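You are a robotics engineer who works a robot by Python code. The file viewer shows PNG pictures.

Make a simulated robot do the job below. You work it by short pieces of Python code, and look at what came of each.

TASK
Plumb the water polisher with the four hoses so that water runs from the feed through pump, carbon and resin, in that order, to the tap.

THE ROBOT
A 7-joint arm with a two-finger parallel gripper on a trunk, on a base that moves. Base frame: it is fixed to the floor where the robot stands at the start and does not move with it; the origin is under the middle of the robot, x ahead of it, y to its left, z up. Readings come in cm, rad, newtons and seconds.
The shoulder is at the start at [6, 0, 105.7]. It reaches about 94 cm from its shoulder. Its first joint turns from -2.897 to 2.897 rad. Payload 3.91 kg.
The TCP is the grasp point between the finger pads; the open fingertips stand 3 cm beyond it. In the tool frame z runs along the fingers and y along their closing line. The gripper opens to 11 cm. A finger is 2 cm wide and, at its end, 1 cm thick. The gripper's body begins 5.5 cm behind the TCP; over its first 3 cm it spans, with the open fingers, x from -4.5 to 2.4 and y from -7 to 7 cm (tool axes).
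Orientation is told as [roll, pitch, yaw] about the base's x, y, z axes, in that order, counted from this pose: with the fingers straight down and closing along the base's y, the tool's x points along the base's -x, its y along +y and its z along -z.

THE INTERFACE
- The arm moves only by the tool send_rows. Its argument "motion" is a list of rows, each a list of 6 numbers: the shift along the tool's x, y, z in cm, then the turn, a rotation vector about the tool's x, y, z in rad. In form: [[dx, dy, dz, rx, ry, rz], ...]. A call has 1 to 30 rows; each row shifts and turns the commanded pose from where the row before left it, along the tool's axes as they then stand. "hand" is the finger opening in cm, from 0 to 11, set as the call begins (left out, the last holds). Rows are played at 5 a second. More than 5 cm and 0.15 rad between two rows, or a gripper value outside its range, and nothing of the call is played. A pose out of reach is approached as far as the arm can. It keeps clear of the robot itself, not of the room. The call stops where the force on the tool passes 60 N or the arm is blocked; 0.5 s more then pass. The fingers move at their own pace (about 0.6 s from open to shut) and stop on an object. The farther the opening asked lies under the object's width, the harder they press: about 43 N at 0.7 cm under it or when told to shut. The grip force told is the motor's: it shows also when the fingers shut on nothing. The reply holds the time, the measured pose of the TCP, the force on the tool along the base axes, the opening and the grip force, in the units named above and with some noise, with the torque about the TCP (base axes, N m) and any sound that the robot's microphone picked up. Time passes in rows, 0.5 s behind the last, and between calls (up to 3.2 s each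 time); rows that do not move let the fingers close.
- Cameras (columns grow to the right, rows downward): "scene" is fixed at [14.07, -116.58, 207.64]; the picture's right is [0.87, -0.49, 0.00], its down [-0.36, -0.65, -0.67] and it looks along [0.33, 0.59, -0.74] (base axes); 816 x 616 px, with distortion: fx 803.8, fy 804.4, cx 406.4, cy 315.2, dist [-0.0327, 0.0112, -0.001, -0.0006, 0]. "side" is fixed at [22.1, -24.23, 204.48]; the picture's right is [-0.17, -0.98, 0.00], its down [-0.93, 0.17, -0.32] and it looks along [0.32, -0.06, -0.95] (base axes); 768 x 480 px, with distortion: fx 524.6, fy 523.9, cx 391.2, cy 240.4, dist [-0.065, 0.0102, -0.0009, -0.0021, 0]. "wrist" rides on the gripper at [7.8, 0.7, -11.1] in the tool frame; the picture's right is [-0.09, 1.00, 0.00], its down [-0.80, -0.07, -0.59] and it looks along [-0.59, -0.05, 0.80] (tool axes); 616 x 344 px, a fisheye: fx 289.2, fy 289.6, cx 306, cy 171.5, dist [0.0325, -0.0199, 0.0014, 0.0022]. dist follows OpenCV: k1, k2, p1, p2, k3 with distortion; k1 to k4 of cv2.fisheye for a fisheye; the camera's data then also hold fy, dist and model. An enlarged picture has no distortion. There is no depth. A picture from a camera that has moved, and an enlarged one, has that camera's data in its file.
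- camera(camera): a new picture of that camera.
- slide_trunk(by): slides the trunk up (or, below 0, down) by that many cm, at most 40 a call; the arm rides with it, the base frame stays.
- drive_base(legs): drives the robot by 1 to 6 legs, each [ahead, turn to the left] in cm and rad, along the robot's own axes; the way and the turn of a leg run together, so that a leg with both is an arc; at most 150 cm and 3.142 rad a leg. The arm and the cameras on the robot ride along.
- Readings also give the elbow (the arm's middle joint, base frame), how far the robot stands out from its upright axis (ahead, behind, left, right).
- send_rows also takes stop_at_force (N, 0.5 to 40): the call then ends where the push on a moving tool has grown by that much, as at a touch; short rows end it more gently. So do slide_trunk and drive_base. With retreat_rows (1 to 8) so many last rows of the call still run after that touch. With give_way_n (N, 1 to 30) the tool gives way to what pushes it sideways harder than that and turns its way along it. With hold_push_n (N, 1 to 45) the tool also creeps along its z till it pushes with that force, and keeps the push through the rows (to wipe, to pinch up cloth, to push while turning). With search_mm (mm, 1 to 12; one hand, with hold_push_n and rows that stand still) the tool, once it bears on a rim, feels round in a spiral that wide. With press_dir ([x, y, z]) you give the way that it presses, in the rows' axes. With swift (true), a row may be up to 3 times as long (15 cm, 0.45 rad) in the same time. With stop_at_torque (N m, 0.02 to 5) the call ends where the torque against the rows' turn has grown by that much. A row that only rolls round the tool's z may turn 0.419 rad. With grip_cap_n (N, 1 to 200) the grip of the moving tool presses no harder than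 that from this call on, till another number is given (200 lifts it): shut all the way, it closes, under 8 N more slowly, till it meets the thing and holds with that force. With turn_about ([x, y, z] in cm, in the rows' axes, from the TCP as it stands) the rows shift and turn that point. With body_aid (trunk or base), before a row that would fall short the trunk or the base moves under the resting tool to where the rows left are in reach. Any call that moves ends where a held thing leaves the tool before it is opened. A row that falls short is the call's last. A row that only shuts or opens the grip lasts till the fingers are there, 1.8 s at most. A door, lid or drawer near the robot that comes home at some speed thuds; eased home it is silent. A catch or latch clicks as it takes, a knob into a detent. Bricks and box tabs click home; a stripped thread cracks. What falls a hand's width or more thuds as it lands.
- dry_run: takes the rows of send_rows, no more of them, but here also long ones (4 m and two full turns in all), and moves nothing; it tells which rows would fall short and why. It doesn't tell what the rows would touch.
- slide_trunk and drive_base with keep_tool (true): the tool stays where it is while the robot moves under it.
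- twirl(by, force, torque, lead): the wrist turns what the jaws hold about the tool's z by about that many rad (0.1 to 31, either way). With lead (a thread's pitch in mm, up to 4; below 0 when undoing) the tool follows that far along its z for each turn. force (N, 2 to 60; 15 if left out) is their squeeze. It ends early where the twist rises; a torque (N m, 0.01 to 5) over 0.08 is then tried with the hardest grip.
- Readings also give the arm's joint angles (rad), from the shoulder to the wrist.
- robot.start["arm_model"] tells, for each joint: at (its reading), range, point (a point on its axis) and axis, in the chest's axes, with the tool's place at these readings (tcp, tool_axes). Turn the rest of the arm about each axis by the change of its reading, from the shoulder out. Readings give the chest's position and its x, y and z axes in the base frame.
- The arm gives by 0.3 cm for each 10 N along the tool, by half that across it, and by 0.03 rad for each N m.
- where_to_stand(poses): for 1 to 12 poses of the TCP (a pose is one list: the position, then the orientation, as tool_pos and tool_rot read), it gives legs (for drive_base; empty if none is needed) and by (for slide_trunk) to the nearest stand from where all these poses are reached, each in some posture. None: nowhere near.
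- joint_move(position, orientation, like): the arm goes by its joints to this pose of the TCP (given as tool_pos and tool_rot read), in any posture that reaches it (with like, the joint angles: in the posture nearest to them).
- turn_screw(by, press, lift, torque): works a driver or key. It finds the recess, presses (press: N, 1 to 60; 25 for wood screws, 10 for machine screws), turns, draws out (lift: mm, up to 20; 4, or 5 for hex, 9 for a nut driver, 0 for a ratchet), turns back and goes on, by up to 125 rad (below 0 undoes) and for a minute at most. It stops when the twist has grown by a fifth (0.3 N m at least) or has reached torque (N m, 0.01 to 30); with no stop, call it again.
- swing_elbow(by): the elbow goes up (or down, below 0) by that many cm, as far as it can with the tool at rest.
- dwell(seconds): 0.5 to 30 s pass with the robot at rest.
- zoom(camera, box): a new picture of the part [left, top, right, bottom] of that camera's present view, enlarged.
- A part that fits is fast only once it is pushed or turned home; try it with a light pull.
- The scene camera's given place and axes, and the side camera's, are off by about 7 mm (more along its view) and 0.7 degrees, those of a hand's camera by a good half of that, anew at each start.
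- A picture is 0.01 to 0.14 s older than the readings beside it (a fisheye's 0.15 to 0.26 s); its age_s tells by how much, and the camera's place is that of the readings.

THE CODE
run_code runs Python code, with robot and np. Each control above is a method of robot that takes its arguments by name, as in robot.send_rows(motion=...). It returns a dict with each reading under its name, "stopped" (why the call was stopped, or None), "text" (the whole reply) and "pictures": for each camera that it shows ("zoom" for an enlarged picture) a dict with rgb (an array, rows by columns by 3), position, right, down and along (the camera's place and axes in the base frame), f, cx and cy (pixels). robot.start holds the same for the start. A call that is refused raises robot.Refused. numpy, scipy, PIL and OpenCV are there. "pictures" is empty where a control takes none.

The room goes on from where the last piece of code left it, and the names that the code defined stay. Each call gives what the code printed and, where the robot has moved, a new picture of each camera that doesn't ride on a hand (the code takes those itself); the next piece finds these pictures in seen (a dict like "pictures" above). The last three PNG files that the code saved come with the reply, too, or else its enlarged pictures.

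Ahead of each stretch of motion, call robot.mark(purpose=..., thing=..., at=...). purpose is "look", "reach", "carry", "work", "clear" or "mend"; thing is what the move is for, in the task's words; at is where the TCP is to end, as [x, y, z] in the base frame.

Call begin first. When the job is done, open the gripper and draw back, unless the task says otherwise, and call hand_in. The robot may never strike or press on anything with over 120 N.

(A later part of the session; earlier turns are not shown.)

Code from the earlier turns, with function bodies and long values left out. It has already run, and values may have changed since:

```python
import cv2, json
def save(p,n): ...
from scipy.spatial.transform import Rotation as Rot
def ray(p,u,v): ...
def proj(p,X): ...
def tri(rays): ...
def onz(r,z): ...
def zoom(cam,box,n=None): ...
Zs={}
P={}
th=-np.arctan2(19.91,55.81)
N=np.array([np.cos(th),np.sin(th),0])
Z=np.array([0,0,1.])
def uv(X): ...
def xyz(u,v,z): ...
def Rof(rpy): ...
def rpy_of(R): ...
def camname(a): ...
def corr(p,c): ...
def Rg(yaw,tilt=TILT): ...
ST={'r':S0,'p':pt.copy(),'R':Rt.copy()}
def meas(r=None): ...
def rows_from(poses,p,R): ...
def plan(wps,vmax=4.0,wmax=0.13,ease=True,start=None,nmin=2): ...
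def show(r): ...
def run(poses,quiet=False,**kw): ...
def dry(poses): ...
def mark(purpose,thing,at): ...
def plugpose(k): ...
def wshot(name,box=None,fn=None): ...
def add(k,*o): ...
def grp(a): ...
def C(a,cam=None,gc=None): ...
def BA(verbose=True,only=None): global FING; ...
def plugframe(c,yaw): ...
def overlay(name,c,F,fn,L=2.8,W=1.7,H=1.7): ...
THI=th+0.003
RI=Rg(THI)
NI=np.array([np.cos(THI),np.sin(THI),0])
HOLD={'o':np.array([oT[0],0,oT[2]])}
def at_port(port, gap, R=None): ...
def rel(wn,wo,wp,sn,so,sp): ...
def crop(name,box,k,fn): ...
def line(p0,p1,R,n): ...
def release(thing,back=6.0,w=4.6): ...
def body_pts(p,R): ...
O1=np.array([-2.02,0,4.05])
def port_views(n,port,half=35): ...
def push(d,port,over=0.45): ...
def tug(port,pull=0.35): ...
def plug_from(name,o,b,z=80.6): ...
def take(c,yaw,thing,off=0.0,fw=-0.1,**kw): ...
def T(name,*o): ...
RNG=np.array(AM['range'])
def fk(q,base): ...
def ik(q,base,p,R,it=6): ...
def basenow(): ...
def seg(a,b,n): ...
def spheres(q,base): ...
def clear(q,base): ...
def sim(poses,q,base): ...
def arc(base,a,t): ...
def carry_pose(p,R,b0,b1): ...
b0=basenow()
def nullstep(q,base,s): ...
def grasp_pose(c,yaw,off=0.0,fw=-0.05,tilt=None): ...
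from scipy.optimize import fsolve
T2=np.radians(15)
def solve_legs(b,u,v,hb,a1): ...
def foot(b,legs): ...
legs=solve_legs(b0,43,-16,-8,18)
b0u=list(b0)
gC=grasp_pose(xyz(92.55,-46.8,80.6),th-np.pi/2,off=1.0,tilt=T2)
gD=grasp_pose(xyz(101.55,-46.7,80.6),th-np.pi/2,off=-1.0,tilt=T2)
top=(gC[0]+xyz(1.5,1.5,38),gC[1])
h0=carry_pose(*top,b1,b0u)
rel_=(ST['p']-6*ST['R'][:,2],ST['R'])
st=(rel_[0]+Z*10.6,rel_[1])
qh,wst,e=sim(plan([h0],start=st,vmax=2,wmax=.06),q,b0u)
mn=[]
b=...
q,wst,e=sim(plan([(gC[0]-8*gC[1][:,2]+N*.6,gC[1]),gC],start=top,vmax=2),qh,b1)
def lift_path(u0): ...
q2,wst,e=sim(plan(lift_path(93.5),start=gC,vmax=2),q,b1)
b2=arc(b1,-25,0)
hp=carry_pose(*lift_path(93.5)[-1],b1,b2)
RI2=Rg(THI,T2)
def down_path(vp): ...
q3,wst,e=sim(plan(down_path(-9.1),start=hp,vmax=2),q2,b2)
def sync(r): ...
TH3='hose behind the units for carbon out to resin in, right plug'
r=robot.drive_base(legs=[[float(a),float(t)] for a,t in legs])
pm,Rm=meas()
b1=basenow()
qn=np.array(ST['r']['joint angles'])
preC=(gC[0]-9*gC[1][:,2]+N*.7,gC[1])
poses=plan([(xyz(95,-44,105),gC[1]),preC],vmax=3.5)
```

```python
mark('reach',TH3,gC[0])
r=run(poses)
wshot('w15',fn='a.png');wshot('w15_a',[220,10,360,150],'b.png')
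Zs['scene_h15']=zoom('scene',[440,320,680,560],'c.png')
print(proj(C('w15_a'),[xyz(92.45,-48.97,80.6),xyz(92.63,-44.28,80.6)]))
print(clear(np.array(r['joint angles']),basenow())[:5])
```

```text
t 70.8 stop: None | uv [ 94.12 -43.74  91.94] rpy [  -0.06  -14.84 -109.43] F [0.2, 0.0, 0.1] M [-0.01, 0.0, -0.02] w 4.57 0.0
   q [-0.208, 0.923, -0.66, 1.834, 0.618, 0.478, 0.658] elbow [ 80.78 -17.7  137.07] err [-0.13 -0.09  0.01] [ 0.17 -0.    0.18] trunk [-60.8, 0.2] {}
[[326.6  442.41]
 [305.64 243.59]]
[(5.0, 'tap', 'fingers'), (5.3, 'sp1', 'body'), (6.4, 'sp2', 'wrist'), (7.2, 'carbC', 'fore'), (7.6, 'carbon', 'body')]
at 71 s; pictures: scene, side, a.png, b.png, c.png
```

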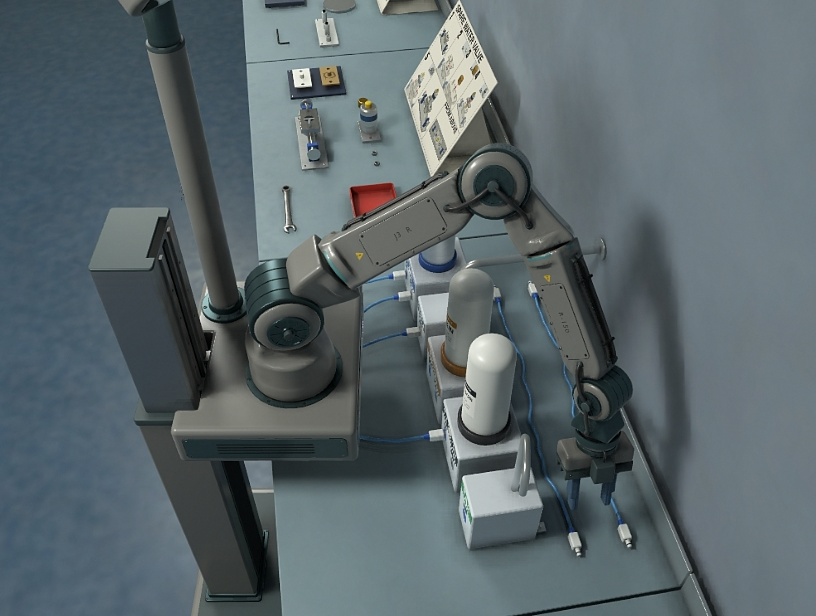

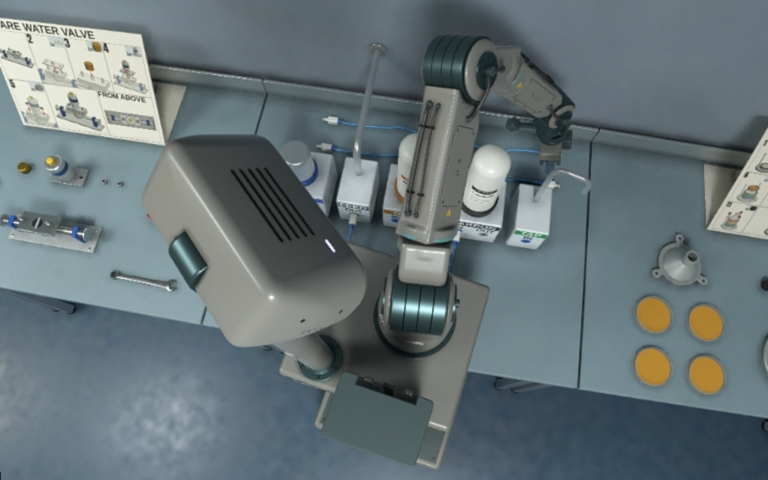

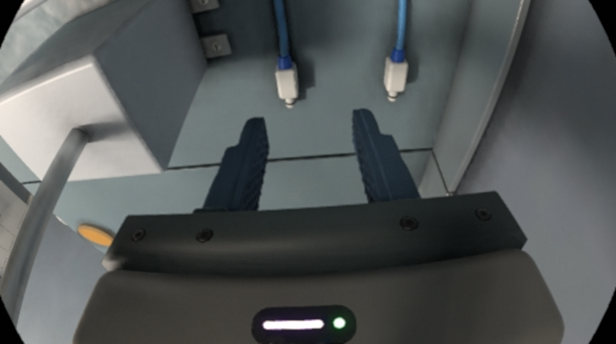

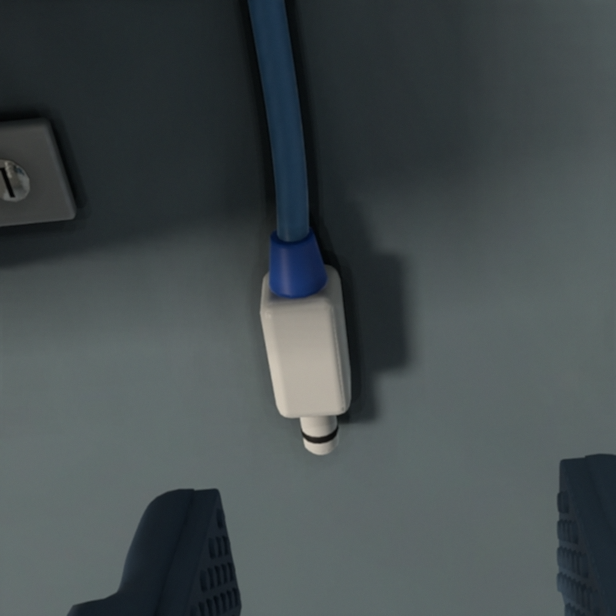

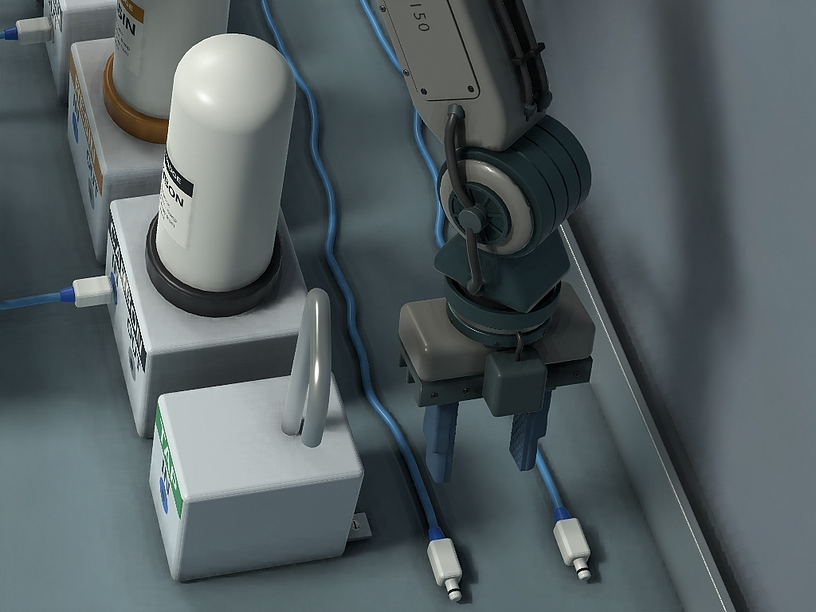

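```python
c,yaw=plug_from('w15_a',(320,431),(292,233))
g,R=grasp_pose(c,yaw,off=1.0,fw=-0.2,tilt=T2);print(uv(g))
qn=np.array(ST['r']['joint angles']);poses=plan([(g,R)],vmax=2.4);print(sim(poses,qn,basenow()))
mark('reach',TH3,g)
r=run(poses)
assert not r['stopped']
r=run([(g,R)],hand=0)
pm,Rm=meas();F=plugframe(c,yaw)
HOLD['o']=Rm.T@(c+F[:,0]*2.2+F[:,1]*1.0-pm);HOLD['o'][1]=0;print(HOLD['o'])
wshot('w16_a',[250,90,370,210],'a.png');Zs['scene_h16']=zoom('scene',[520,470,640,570],'b.png')
print(proj(C('w16_a'),pm+Rm@HOLD['o']))
```

```text
len 4.598581754509094 c [ 92.37 -46.48  80.6 ] yaw -90.74585890142487
[ 93.38 -45.52  83.24]
(array([-0.07,  1.09, -0.53,  1.76,  0.69,  0.34,  0.6 ]), [(1.4, 'tap', 'body'), (3.9, 'carbC', 'fore'), (4.6, 'sp1', 'body'), (5.2, 'sp2', 'wrist'), (5.6, 'carbon', 'cam'), (8.3, 'splash', 'body')], np.float64(2.0097183471152322e-14))
t 72.4 stop: None | uv [ 93.22 -45.43  83.23] rpy [  -0.11  -14.95 -110.35] F [0.3, -0.1, 0.1] M [0.03, -0.02, 0.06] w 4.57 0.0
   q [-0.077, 1.082, -0.527, 1.77, 0.684, 0.34, 0.613] elbow [ 83.51 -21.45 131.32] err [-0.16  0.09 -0.01] [ 0.08  0.09 -0.  ] trunk [-60.8, 0.2] {}
t 73.0 stop: None | uv [ 93.23 -45.42  83.23] rpy [  -0.11  -14.95 -110.35] F [0.5, 0.1, 0.4] M [0.02, 0.0, 0.06] w 1.47 43.1
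   q [-0.077, 1.082, -0.527, 1.77, 0.684, 0.34, 0.613] elbow [ 83.51 -21.45 131.32] err [-0.15  0.1  -0.01] [ 0.08  0.09 -0.  ] trunk [-60.8, 0.2] {}
[-2.48  0.    3.38]
[[316.49 388.73]]
at 73 s; pictures: scene, side, a.png, b.png
```

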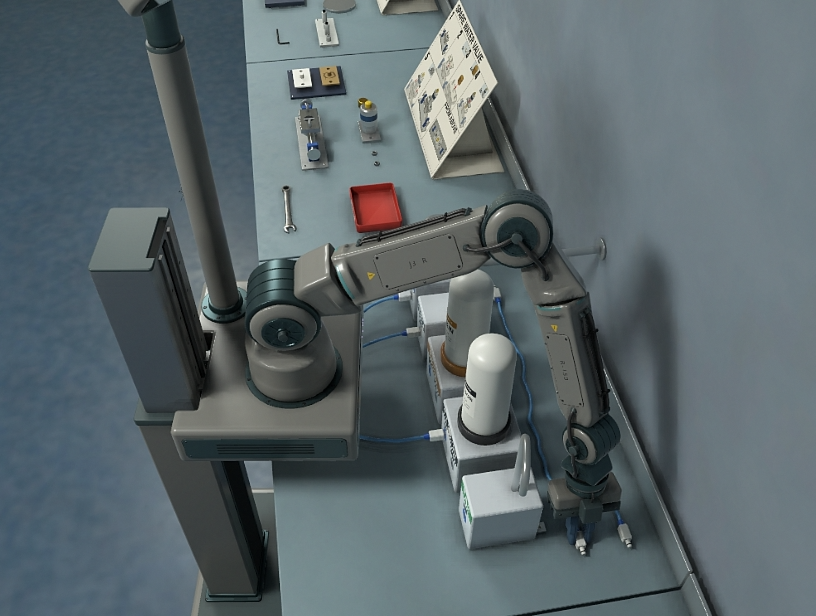

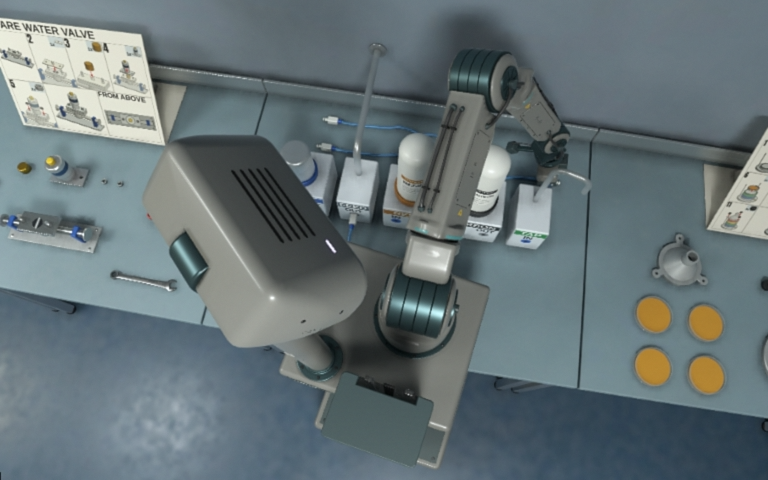

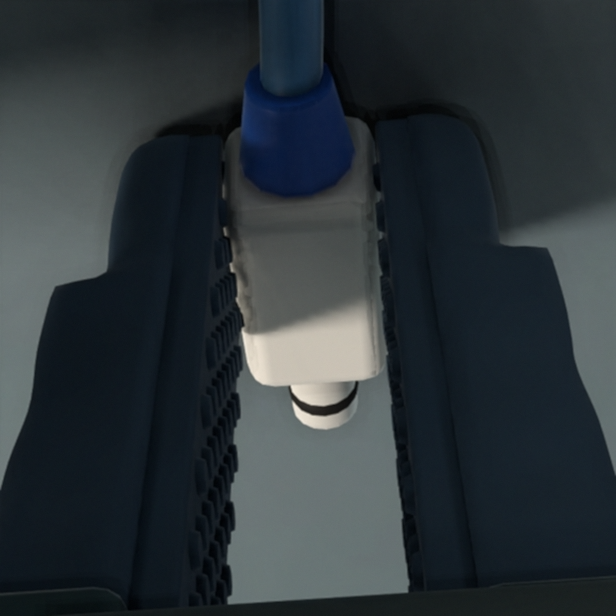

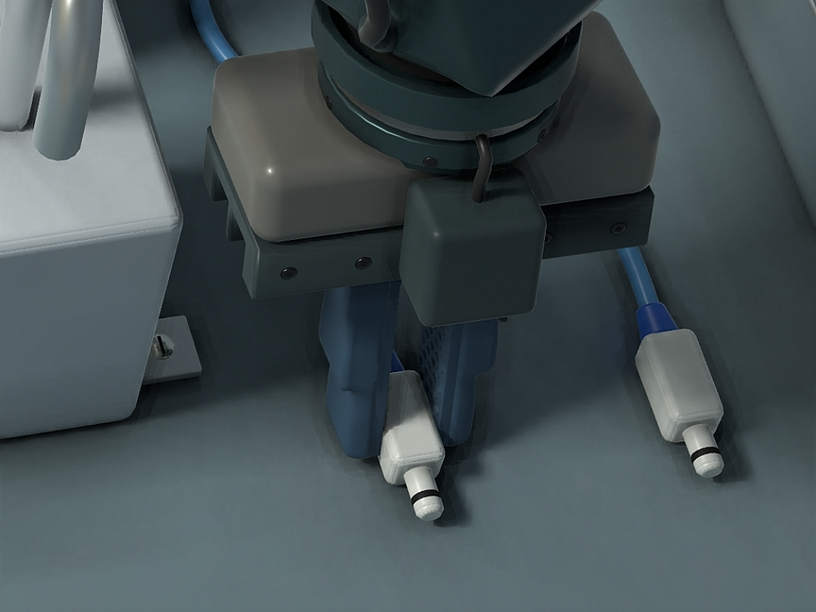

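```python
def lift_path(u0):
    return [(xyz(u0+.6,-46.5,93),Rg(th-np.pi/2,T2)),(xyz(u0,-54,113),Rg(th-np.pi/2,np.radians(28))),(xyz(min(u0-1,94),-60,133),Rg(th-np.radians(80),np.radians(45))),(xyz(88,-60.5,144),Rg(th-np.radians(65),np.radians(52)))]
poses=plan(lift_path(93.5),vmax=3.0);print(len(poses))
qn=np.array(ST['r']['joint angles']);s_=sim(poses,qn,basenow());print(s_);dr=dry(poses)['text'];print(dr)
assert 'every row' in dr and s_[1][0][0]>1.2
mark('carry','hose from behind the units to the front',poses[-1][0])
r=run(poses)
```

```text
24
(array([-0.39,  0.27, -1.22,  1.47,  0.04,  0.69,  0.27]), [(1.5, 'tap', 'body'), (4.4, 'carbC', 'fore'), (4.7, 'sp1', 'body'), (5.1, 'sp2', 'wrist'), (5.9, 'carbon', 'cam'), (7.0, 'sp3', 'body')], np.float64(5.90221124448794e-14))
every row is in reach
t 78.3 stop: None | uv [ 87.98 -60.48 143.92] rpy [ -0.17 -52.2  -84.45] F [0.1, -0.7, -1.6] M [-0.04, -0.02, 0.01] w 1.47 42.8
   q [-0.403, 0.253, -1.206, 1.477, -0.002, 0.684, 0.298] elbow [ 59.69 -17.85 152.84] err [-0.02  0.02 -0.08] [-0.21  0.09  0.04] trunk [-60.8, 0.2] {}
at 78 s; pictures: scene, side
```

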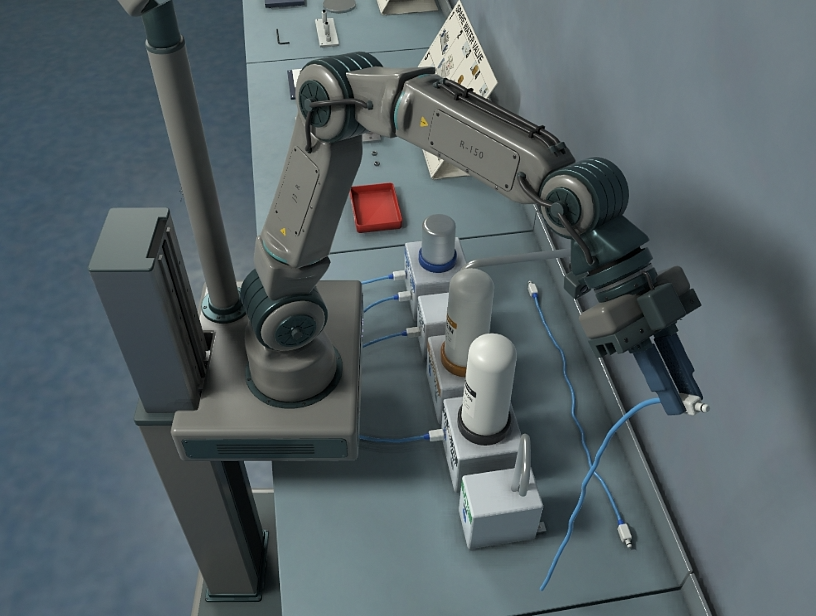

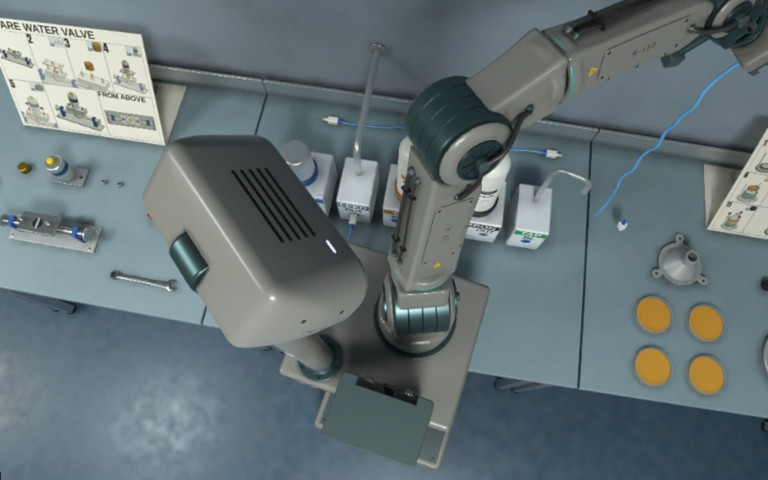

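```python
a=robot.camera(camera='side')['pictures']['side'];print(a['age_s'],seen['side']['age_s'],seen['scene']['age_s'])
Zs['side_t']=zoom('side',[540,140,700,260],'a.png');Zs['scene_t']=zoom('scene',[480,380,740,616],'b.png');wshot('w17',fn='c.png');
```

```text
0.126 0.126 0.125
at 83 s; pictures: a.png, b.png, c.png
```

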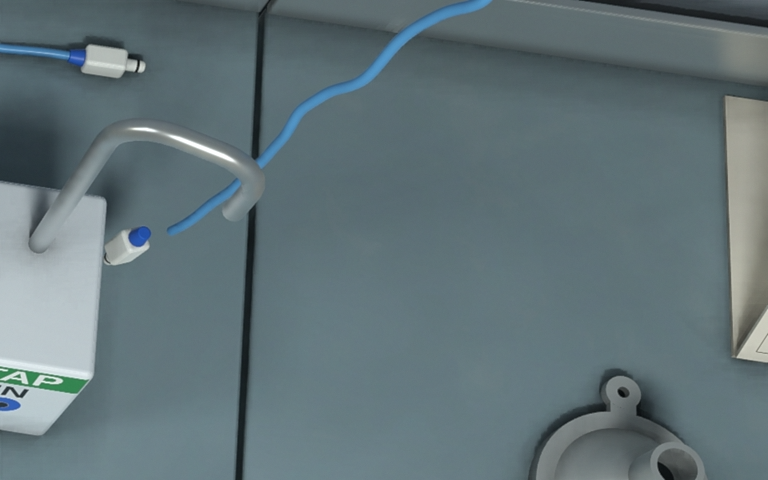

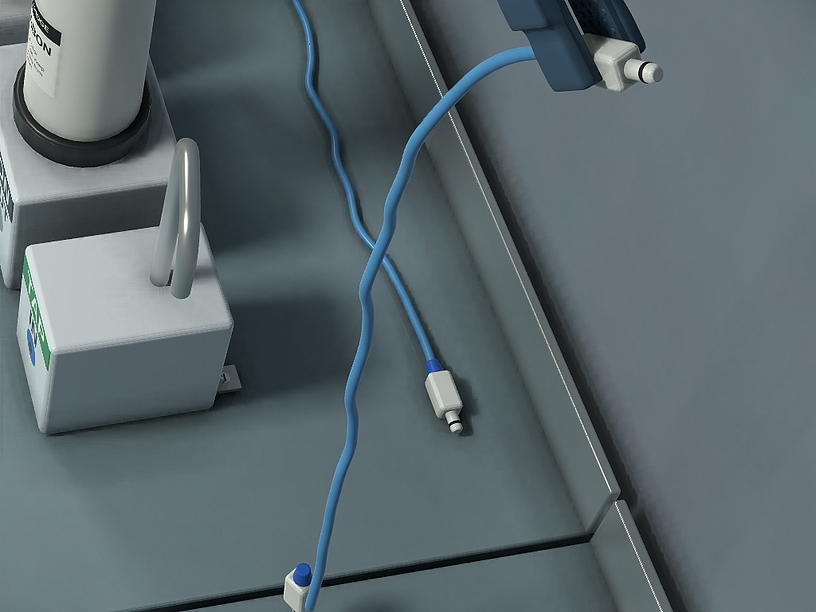

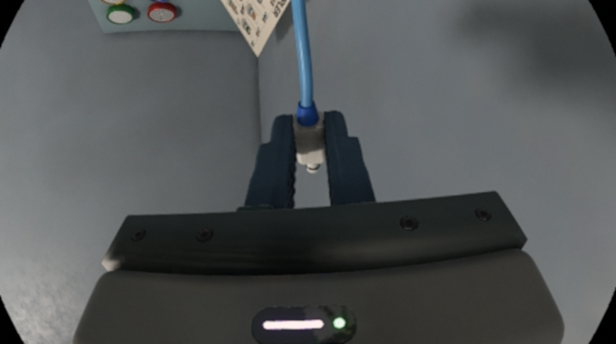

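```python
ims=[]
for i in range(8):
    a=robot.camera(camera='side')['pictures']['side'];ims.append(a['rgb'][150:270,530:690])
big=np.vstack([np.hstack(ims[:4]),np.hstack(ims[4:])]);save(cv2.resize(big,None,fx=2,fy=2,interpolation=cv2.INTER_CUBIC),'a.png')
```

```text
at 89 s; pictures: a.png
```

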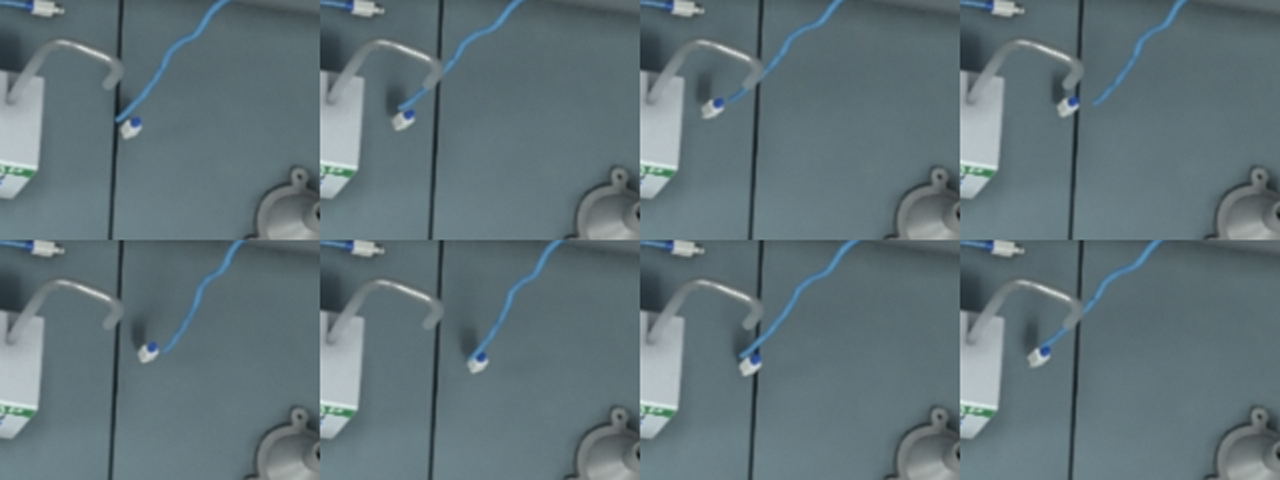

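```python
qn=np.array(ST['r']['joint angles']);b1=basenow()
def at_port(port,gap,R=None):
    R=RI if R is None else R
    return P[port]-NI*(gap+0.45)-R@HOLD['o'],R
def down_path(port,hp):
    pre=at_port(port,1.0,RI2);vp=uv(pre[0])[1];u0,v0,z0=uv(hp[0])
    return [(xyz((u0+64)/2,v0+3,z0-8),Rg(th-np.radians(42),np.radians(48))),(xyz(63.5,v0+(vp-v0)*.42,120),Rg(th-np.radians(12),np.radians(36))),(xyz(63,vp-8.5,100),Rg(THI,np.radians(22))),(xyz(65.8,vp-1.2,90),RI2),pre]
for back in(20,24,28,32,36):
    b2=arc(b1,-back,0);hp=carry_pose(ST['p'],ST['R'],b1,b2);q=qn.copy();Q=[]
    poses=plan(down_path('res_in',hp),start=hp,vmax=3)
    for p_,R_ in poses: q=ik(q,b2,p_,R_);Q.append(q)
    Q=np.array(Q);print(back,uv(hp[0]),len(poses),'end',q,'min|q6|',np.abs(Q[:,5]).min().round(2),'max step',np.abs(np.diff(Q,axis=0)).max(0),sim(poses,qn,b2)[1][:3])
```

```text
20 [ 68.23 -57.48 144.  ] 29 end [-0.64  0.8  -0.4   2.3   2.25  0.28 -2.  ] min|q6| 0.22 max step [0.07 0.09 0.08 0.09 0.26 0.06 0.24] [(1.8, 'resin', 'fingers'), (4.0, 'feed', 'body'), (4.0, 'resC', 'box')]
24 [ 64.27 -56.88 144.  ] 28 end [-0.43  0.79 -0.2   2.18  2.22  0.13 -2.06] min|q6| 0.13 max step [0.1  0.08 0.1  0.08 0.3  0.06 0.25] [(1.8, 'resin', 'fingers'), (4.0, 'feed', 'body'), (4.0, 'resC', 'box')]
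28 [ 60.32 -56.28 144.  ] 28 end [-0.38  0.82 -0.18  2.05  1.44  0.1  -1.3 ] min|q6| 0.03 max step [0.17 0.08 0.19 0.07 0.16 0.12 0.22] [(1.8, 'resin', 'fingers'), (4.0, 'feed', 'body'), (4.0, 'resC', 'box')]
32 [ 56.37 -55.68 144.  ] 28 end [-0.42  0.88 -0.26  1.92  1.04  0.19 -0.88] min|q6| 0.11 max step [0.1  0.08 0.13 0.07 0.13 0.05 0.2 ] [(1.8, 'resin', 'fingers'), (4.0, 'feed', 'body'), (4.0, 'resC', 'box')]
36 [ 52.41 -55.07 144.  ] 29 end [-0.42  0.93 -0.3   1.78  0.84  0.28 -0.68] min|q6| 0.19 max step [0.09 0.07 0.12 0.07 0.11 0.04 0.17] [(1.8, 'resin', 'fingers'), (4.0, 'feed', 'body'), (4.0, 'resC', 'box')]
at 89 s; pictures: none, as the robot has not moved
```

```python
def trace(poses,q,b,name):
    Q=[q]
    for p_,R_ in poses: q=ik(q,b,p_,R_);Q.append(q)
    Q=np.array(Q);marg=np.minimum(Q-RNG[:,0],RNG[:,1]-Q).min(0)
    print('  ',name,len(poses),'end',q,'min|q6|',np.abs(Q[:,5]).min().round(2),'step',np.abs(np.diff(Q,axis=0)).max().round(2),'limit',marg.min().round(2),marg.argmin()+1,sim(poses,Q[0],b)[1][:2])
    return q
H2=HOLD['o'].copy()
for back in(20,26,31):
    print(back);HOLD['o']=H2
    b2=arc(b1,-back,0);hp=carry_pose(ST['p'],ST['R'],b1,b2)
    poses=plan(down_path('res_in',hp),start=hp,vmax=3);q=trace(poses,qn,b2,'down')
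    s=(poses[-1][0]+NI*2.4-6*RI2[:,2],RI2);q=ik(q,b2,*s)
    g2=grasp_pose(xyz(57,-50,80.6),th-1.5)
    q=trace(plan([(xyz(63,-27,98),Rg(th-.7,.4)),(g2[0]-7*g2[1][:,2],g2[1]),g2],start=s),q,b2,'reach2')
    HOLD['o']=O1;pre=at_port('carb_out',1.0)
    q=trace(plan([(xyz(58,-45,89),Rg(th-1.2)),(xyz(65,-33,89.5),Rg(THI-.2)),pre],start=g2,vmax=3),q,b2,'carry2')
    s=(pre[0]+NI*2.4-6*RI[:,2],RI);q=ik(q,b2,*s)
    topD=(gD[0]+xyz(-1,1.5,38),gD[1]);hD=carry_pose(*topD,b1,b2);print('   hD',uv(hD[0]))
    q=trace(plan([(xyz(64,-36,112),Rg(th-.8,.35)),hD],start=s),q,b2,'up')
    q=trace(plan([(gD[0]-9*gD[1][:,2],gD[1]),gD],start=topD),q,b1,'D');print('   ',clear(q,b1)[:5])
HOLD['o']=H2
```

```text
20
   down 29 end [-0.64  0.8  -0.4   2.3   2.25  0.28 -2.  ] min|q6| 0.22 step 0.26 limit 0.0 4 [(1.8, 'resin', 'fingers'), (4.0, 'feed', 'body')]
   reach2 16 end [-0.07  1.15 -0.7   2.21  2.7   0.37 -1.55] min|q6| 0.03 step 0.13 limit 0.03 4 [(2.1, 'resin', 'tips'), (3.7, 'resC', 'fingers')]
   carry2 14 end [-0.41  1.1  -0.84  2.32  2.27  1.02 -2.32] min|q6| 0.37 step 0.09 limit 0.1 4 [(2.4, 'carbon', 'tips'), (5.4, 'carbC', 'fingers')]
   hD [ 79.78 -41.36 121.24]
   up 15 end [-0.48  1.02 -1.56  1.4   0.9   1.42  0.49] min|q6| 0.51 step 0.36 limit 0.12 4 [(3.8, 'carbon', 'tips'), (6.2, 'carbC', 'tips')]
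   D 12 end [-0.38  1.5  -1.12  1.5   1.34  0.89  0.4 ] min|q6| 0.89 step 0.06 limit 0.56 2 [(-0.3, 'resC', 'upper'), (2.1, 'splash', 'body')]
    [(-0.3, 'resC', 'upper'), (2.1, 'splash', 'body'), (3.0, 'wall', 'body'), (4.5, 'carbC', 'fore'), (8.5, 'tap', 'body')]
26
   down 28 end [-0.34  0.8  -0.11  2.12  2.13  0.06 -2.01] min|q6| 0.06 step 0.35 limit 0.14 4 [(1.8, 'resin', 'fingers'), (4.0, 'feed', 'body')]
   reach2 16 end [-0.08  1.14 -0.67  2.05  2.51  0.21 -1.33] min|q6| 0.0 step 0.17 limit 0.21 4 [(2.1, 'resin', 'tips'), (3.7, 'resC', 'fingers')]
   carry2 14 end [-0.43  1.14 -0.87  2.15  2.18  0.95 -2.13] min|q6| 0.21 step 0.1 limit 0.26 4 [(2.4, 'carbon', 'tips'), (5.4, 'carbC', 'fingers')]
   hD [ 73.85 -40.45 121.24]
   up 15 end [-0.48  1.03 -1.58  1.4   0.92  1.43  0.48] min|q6| 0.65 step 0.29 limit 0.3 4 [(3.7, 'carbon', 'tips'), (6.2, 'carbC', 'tips')]
   D 12 end [-0.38  1.51 -1.14  1.5   1.37  0.9   0.39] min|q6| 0.9 step 0.06 limit 0.55 2 [(-0.8, 'resC', 'upper'), (2.1, 'splash', 'body')]
    [(-0.8, 'resC', 'upper'), (2.1, 'splash', 'body'), (3.0, 'wall', 'body'), (4.5, 'carbC', 'fore'), (8.5, 'tap', 'body')]
31
   down 28 end [-0.42  0.86 -0.25  1.95  1.11  0.17 -0.96] min|q6| 0.08 step 0.2 limit 0.3 4 [(1.8, 'resin', 'fingers'), (4.0, 'feed', 'body')]
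   reach2 16 end [-0.1   1.17 -0.68  1.9   1.86  0.14 -0.64] min|q6| 0.08 step 0.26 limit 0.36 4 [(2.1, 'resin', 'tips'), (3.7, 'resC', 'fingers')]
   carry2 14 end [-0.53  1.31 -1.04  1.99  2.14  1.05 -1.86] min|q6| 0.14 step 0.15 limit 0.41 4 [(2.4, 'carbon', 'tips'), (5.4, 'carbC', 'fingers')]
   hD [ 68.9  -39.7  121.24]
   up 15 end [-0.48  1.13 -1.69  1.4   1.04  1.52  0.43] min|q6| 0.94 step 0.2 limit 0.47 4 [(3.6, 'carbon', 'tips'), (6.1, 'carbC', 'tips')]
   D 12 end [-0.42  1.61 -1.26  1.5   1.49  1.02  0.37] min|q6| 1.02 step 0.06 limit 0.45 2 [(-3.6, 'resC', 'upper'), (2.1, 'splash', 'body')]
    [(-3.6, 'resC', 'upper'), (2.1, 'splash', 'body'), (3.0, 'wall', 'body'), (4.2, 'carbC', 'fore'), (7.6, 'pipe', 'elbow')]
at 89 s; pictures: none, as the robot has not moved
```

```python
b2=arc(basenow(),-32,0);hp=carry_pose(ST['p'],ST['R'],basenow(),b2)
mark('carry','hose from behind the units to the front',hp[0])
r=robot.drive_base(legs=[[-32,0]]);sync(r)
ims=[]
for i in range(8):
    a=robot.camera(camera='side')['pictures']['side'];ims.append(a['rgb'][250:410,490:690])
big=np.vstack([np.hstack(ims[:4]),np.hstack(ims[4:])]);save(cv2.resize(big,None,fx=1.6,fy=1.6,interpolation=cv2.INTER_CUBIC),'a.png')
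```

```text
t 91.5 stop: None | uv [ 56.71 -55.55 143.84] rpy [ -0.11 -52.08 -84.57] F [-0.1, 0.0, -0.9] M [0.01, 0.0, 0.0] w 1.47 43.1
   q [-0.403, 0.253, -1.206, 1.477, 0.0, 0.684, 0.3] elbow [ 28.4  -12.89 152.56] err [0. 0. 0.] [0. 0. 0.] trunk [-60.9, 0.1] {}
   base [7.2, -14.8, -0.504] [ 11.75 -11.52   0.  ] -9.243412163741107 None
at 94 s; pictures: scene, side, a.png
```

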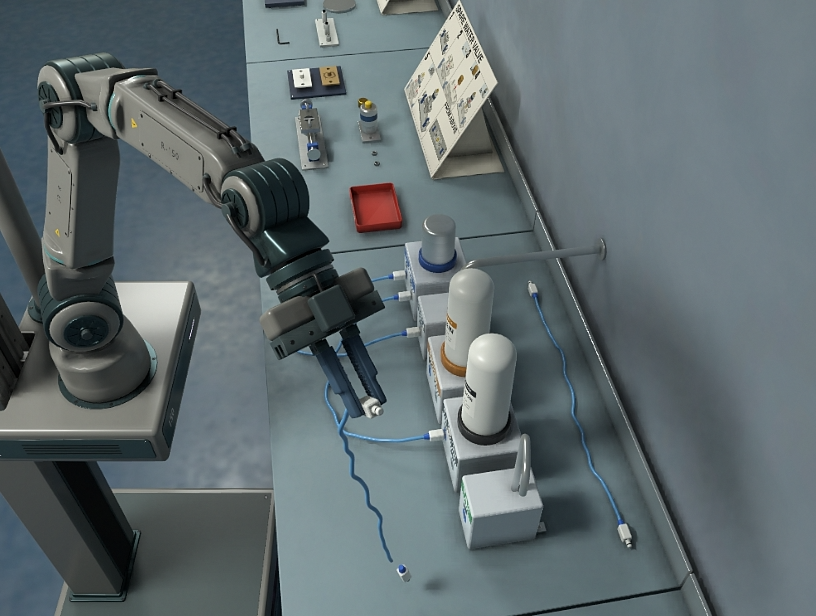

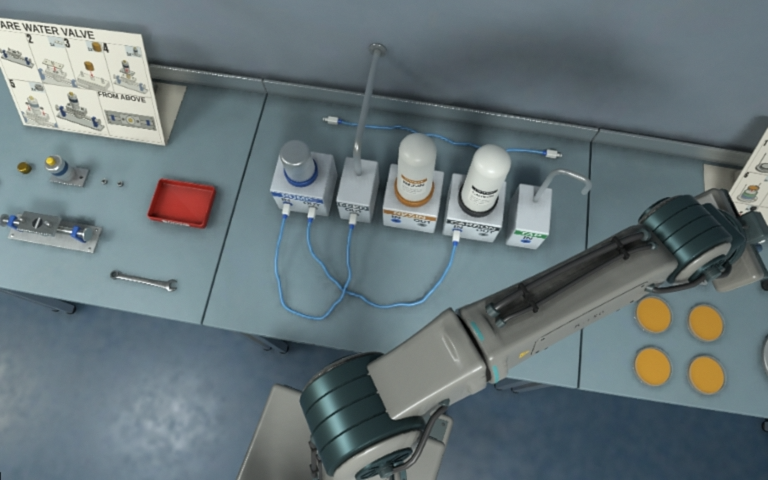

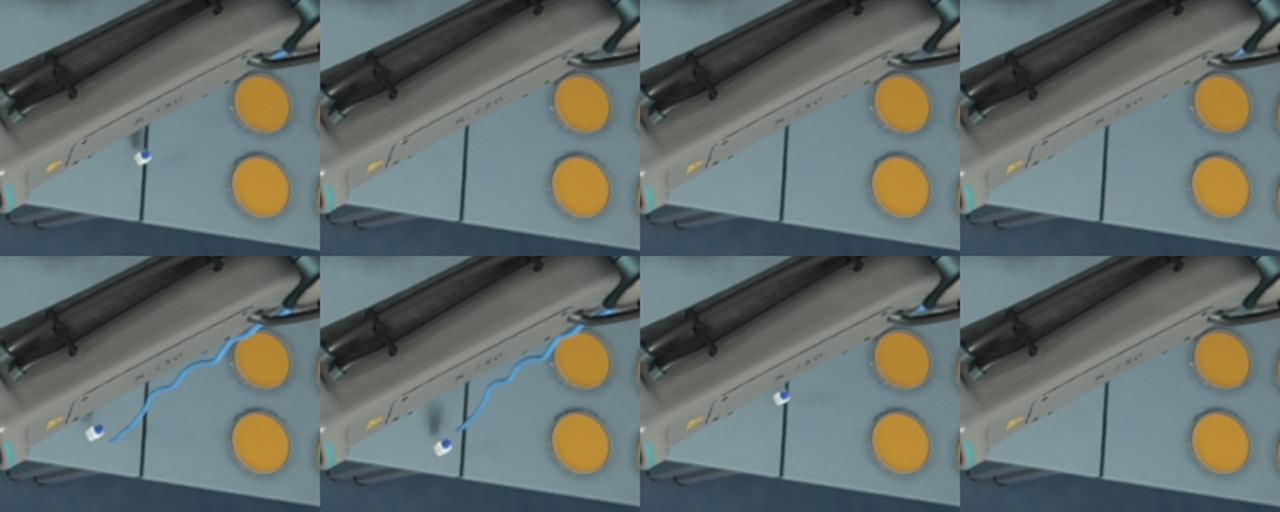

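```python
def down_path(port,hp):
    pre=at_port(port,1.0,RI2);vp=uv(pre[0])[1];u0,v0,z0=uv(hp[0])
    return [(xyz(62.5,v0+1.5,z0-3),Rg(th-np.radians(45),np.radians(50))),(xyz(64,v0+(vp-v0)*.42,121),Rg(th-np.radians(12),np.radians(36))),(xyz(63,vp-8.5,100),Rg(THI,np.radians(22))),(xyz(65.8,vp-1.2,90),RI2),pre]
qn=np.array(ST['r']['joint angles'])
poses=plan(down_path('res_in',(ST['p'],)),vmax=3.1);trace(poses,qn,basenow(),'down');dr=dry(poses)['text'];print(dr)
assert 'every row' in dr and len(poses)<=30
mark('carry','hose plug to resin IN',poses[-1][0])
r=run(poses)
port_views(18,'res_in')
```

```text
down 28 end [-0.43  0.87 -0.25  1.94  1.08  0.17 -0.92] min|q6| 0.08 step 0.19 limit 0.3 4 [(1.8, 'resin', 'fingers'), (4.0, 'feed', 'body')]
every row is in reach
t 103.9 stop: None | uv [69.22 -9.15 87.41] rpy [ -0.29 -15.18 -19.42] F [-0.4, 0.4, -0.7] M [0.04, -0.02, 0.03] w 1.47 43.2
   q [-0.419, 0.866, -0.244, 1.941, 1.054, 0.169, -0.902] elbow [ 47.58  -4.81 138.22] err [-0.19 -0.04  0.06] [-0.32 -0.08 -0.04] trunk [-60.9, 0.1] {}
w18_a ring,port [336.03 397.74 343.1  467.75]
scene_h18 ring,port [393.67 308.26 457.44 299.96]
side_h18 ring,port [383.09 254.9  389.72 217.26]
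at 104 s; pictures: scene, side, a.png, b.png, c.png
```

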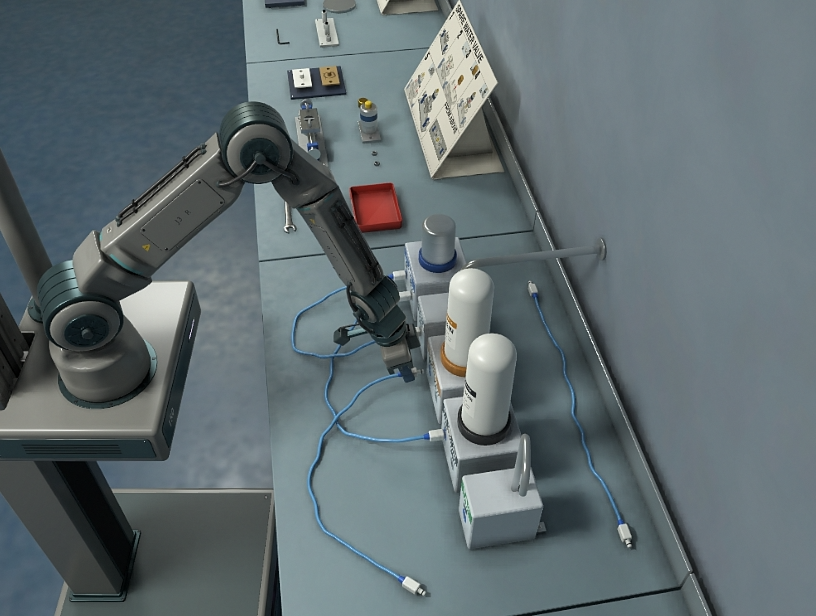

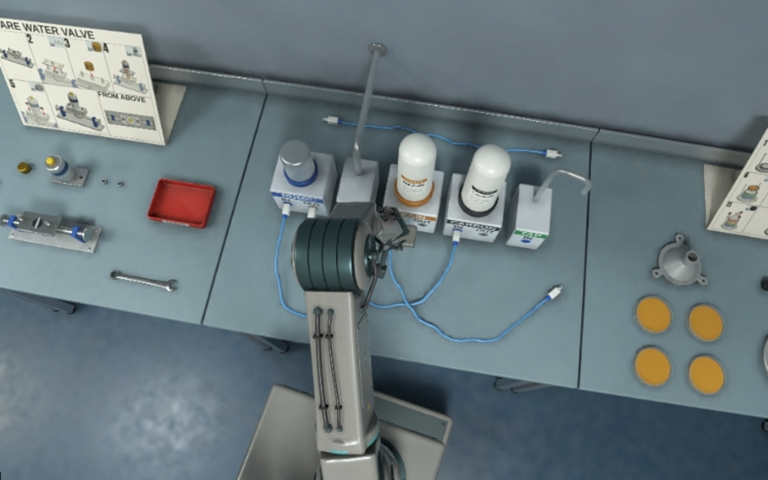

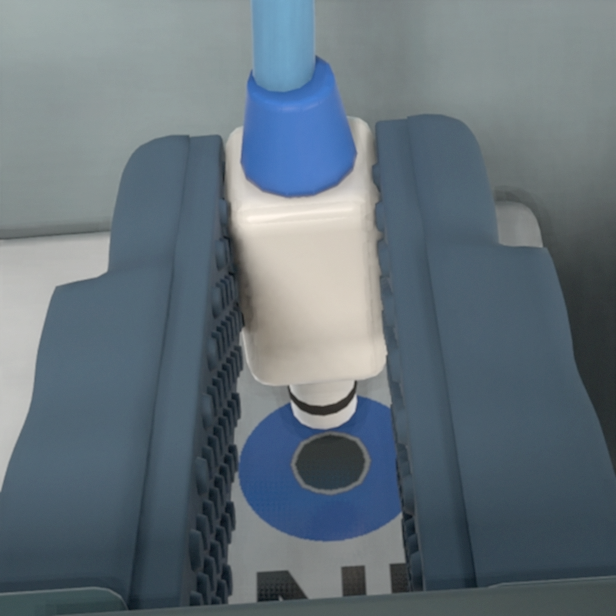

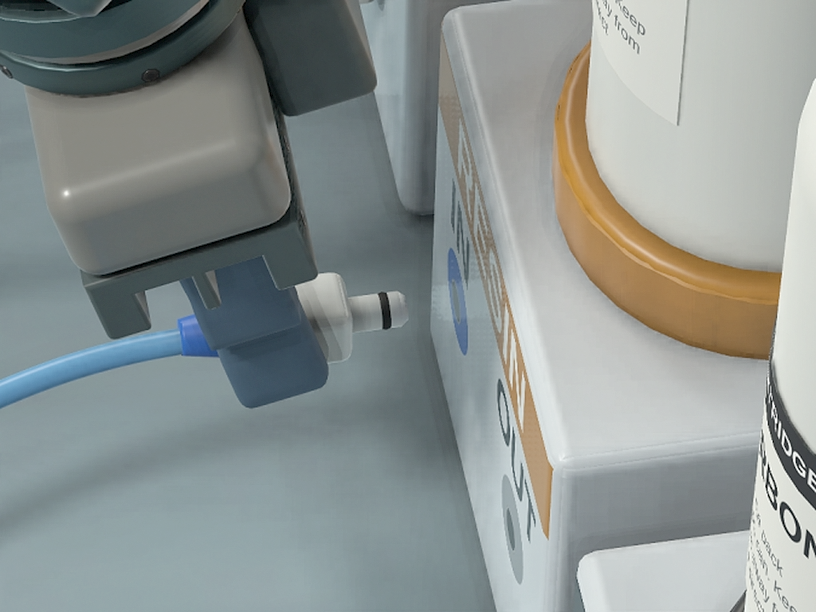

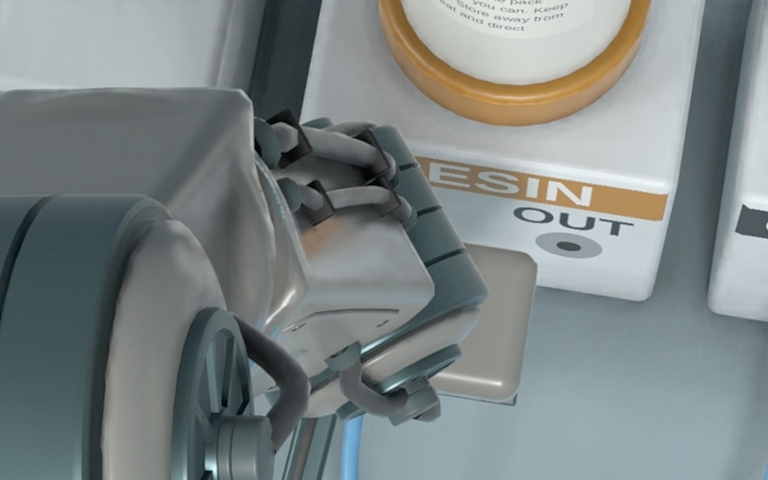

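```python
d=rel('w18_a',(322.5,385),(331,464),'scene_h18',(385,310),(457,301))
def push(d,port,over=0.8):
    R=ST['R'];lat=d-NI*(d@NI)
    assert np.linalg.norm(lat)<0.5
    gap=d@NI-0.45
    p1=ST['p']+lat+NI*max(gap-0.55,0.1);p2=ST['p']+lat+NI*(gap+1.17+over)
    mark('work','hose plug into '+port,p2)
    r=run([(p1,R)]+line(p1,p2,R,8),stop_at_force=26);print(r['text'].splitlines()[-1]);return r
def tug(port,pull=0.3):
    pm,_=meas();p1=ST['p']+NI*((pm-ST['p'])@NI-pull)
    mark('work','light pull on the plug in '+port,p1)
    r=run(line(ST['p'],p1,ST['R'],2));print('moved back by',(pm-meas()[0])@NI,'pull',np.array(r['wrist_force'])@NI,r.get('heard'));return r
r=push(d,'resin IN',over=0.75)
if 'snap' in r['text']: tug('resin IN')
u,v=proj(C('scene'),P['res_in']-NI*1.0)[0];zoom('scene',[u-35,v-35,u+35,v+35],'c.png')
Zs['side_C2']=zoom('side',[505,265,601,325],'a.png');Zs['scene_C2']=zoom('scene',[355,530,469,616],'b.png')
```

```text
port-ring n,v,z [ 1.64 -0.   -0.02] [0.06, 0.06] [0.06, 0.06] [72.44 -9.21 84.76] [74.08 -9.21 84.74]
t 106.0 stop: None | uv [71.69 -9.17 87.47] rpy [  0.   -14.38 -19.37] F [-14.6, 6.6, 4.1] M [0.08, 0.14, 0.04] w 1.47 42.9
   q [-0.487, 0.922, -0.351, 1.834, 0.997, 0.288, -0.803] elbow [ 48.22  -2.97 136.7 ] err [-0.83 -0.06  0.14] [0.21 0.58 0.1 ] trunk [-60.9, 0.1] {}
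heard: snap
t 106.9 stop: None | uv [71.65 -9.17 87.43] rpy [  0.   -15.24 -19.31] F [6.6, 0.5, -0.6] M [0.04, -0.11, 0.05] w 1.47 42.5
   q [-0.461, 0.906, -0.312, 1.857, 1.011, 0.246, -0.834] elbow [ 48.3   -3.46 136.82] err [ 0.26 -0.06  0.1 ] [-0.08 -0.23  0.15] trunk [-60.9, 0.1] {}
moved back by 0.041046338357864184 pull 6.056313402203896 None
at 107 s; pictures: scene, side, c.png, a.png, b.png
```

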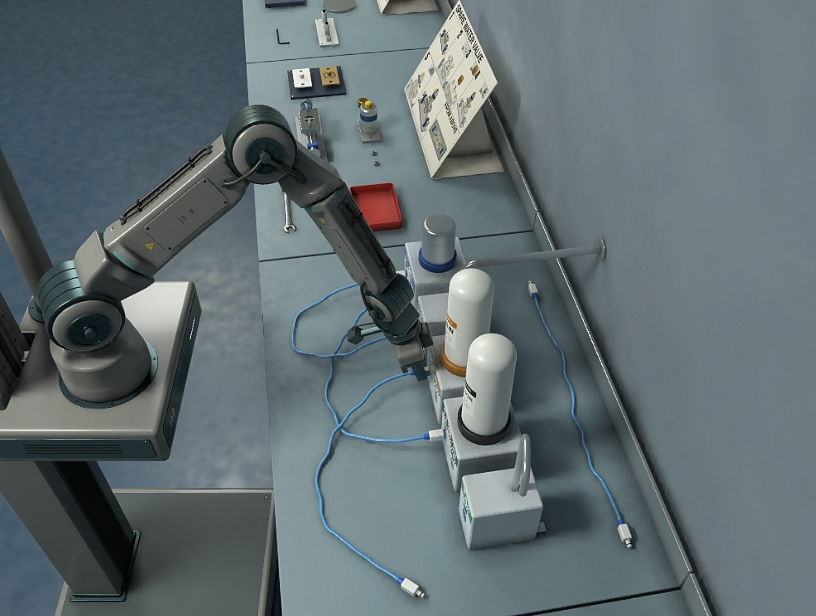

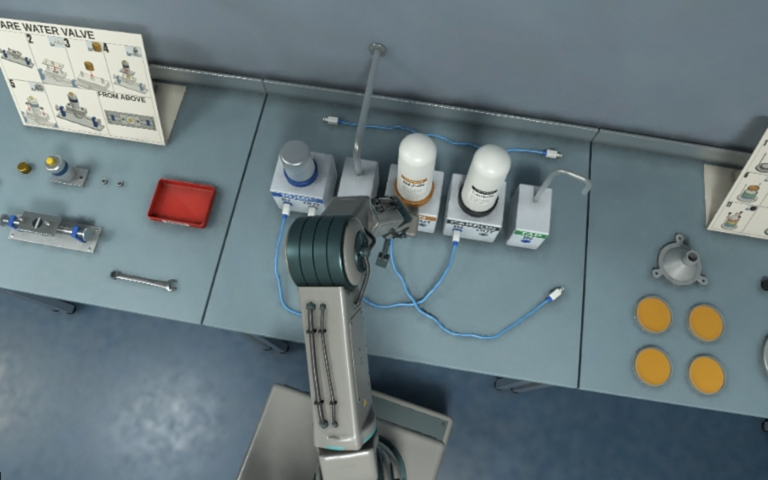

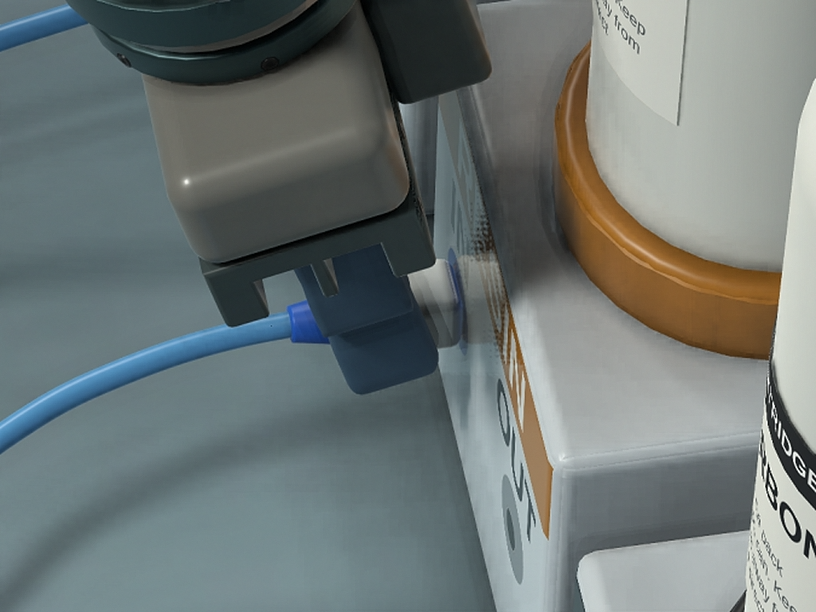

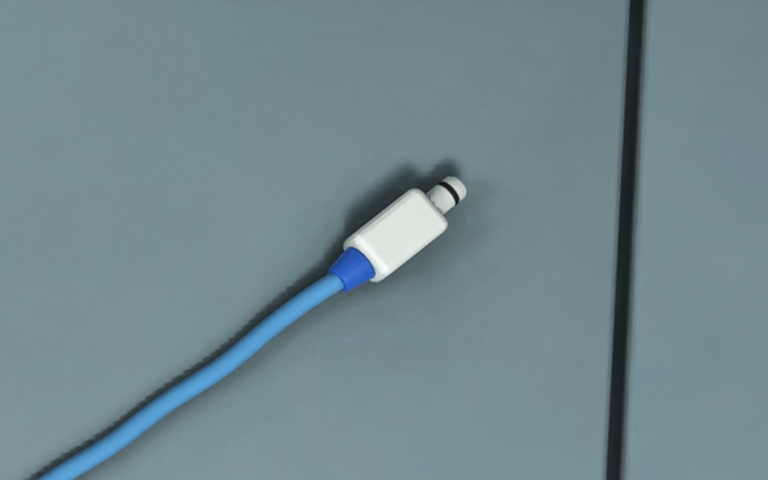

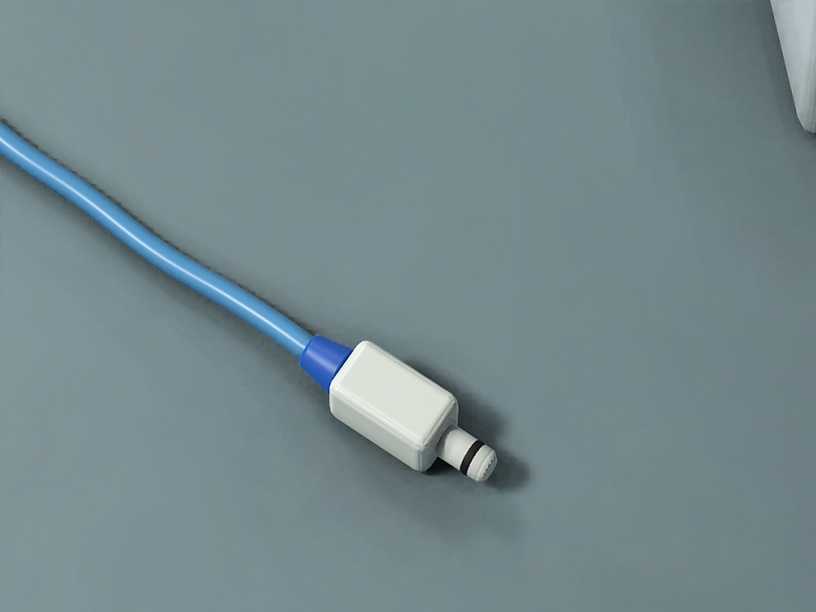

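```python
c,yaw=plug_from('side_C2',(450,192),(337,280));plug_from('scene_C2',(472,457),(308,351))
qn=np.array(ST['r']['joint angles']);b2=basenow()
for tl in(15,22,30):
    t=np.radians(tl);print(tl)
    s=(ST['p']-6*ST['R'][:,2],ST['R']);q=ik(qn,b2,*s)
    g2=grasp_pose(c,yaw,tilt=t)
    q=trace(plan([(xyz(63,-29,97),Rg(th-.4,(t+T2)/2)),(g2[0]-7*g2[1][:,2],g2[1]),g2],start=s),q,b2,'reach2')
    pre=at_port('carb_out',1.0,Rg(THI,t))
    q=trace(plan([(xyz(62,-46,88),Rg(yaw+.15,t)),(xyz(66,-33,89),Rg(THI-.12,t)),pre],start=g2,vmax=3),q,b2,'carry2')
```

```text
len 4.685994767060894 c [ 63.37 -50.13  80.6 ] yaw -43.98759995346927
len 4.580837483706847 c [ 63.36 -50.13  80.6 ] yaw -43.15663945731281
15
   reach2 15 end [ 0.18  1.1  -0.48  1.67  1.18  0.38 -0.85] min|q6| 0.32 step 0.08 limit 0.45 4 [(2.5, 'resin', 'tips'), (4.2, 'resC', 'fingers')]
   carry2 10 end [ 0.01  0.91 -0.26  1.83  1.05  0.33 -1.3 ] min|q6| 0.29 step 0.11 limit 0.63 4 [(1.8, 'carbon', 'fingers'), (3.9, 'tap', 'body')]
22
   reach2 15 end [ 0.56  1.01  0.06  1.76  1.4  -0.08 -1.34] min|q6| 0.03 step 0.13 limit 0.42 4 [(2.5, 'resin', 'tips'), (4.1, 'resC', 'fingers')]
   carry2 10 end [ 0.4   0.9   0.21  1.91  1.16  0.   -1.62] min|q6| 0.0 step 0.13 limit 0.56 4 [(2.4, 'carbon', 'fingers'), (4.8, 'tap', 'body')]
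30
   reach2 14 end [ 0.82  1.06  0.38  1.86  0.79 -0.4  -0.93] min|q6| 0.04 step 0.28 limit 0.38 4 [(2.5, 'resin', 'tips'), (4.1, 'resC', 'fingers')]
   carry2 10 end [ 0.67  0.99  0.51  1.98  0.51 -0.24 -1.16] min|q6| 0.24 step 0.07 limit 0.49 4 [(2.5, 'carbon', 'tips'), (5.5, 'tap', 'fingers')]
at 107 s; pictures: none, as the robot has not moved
```

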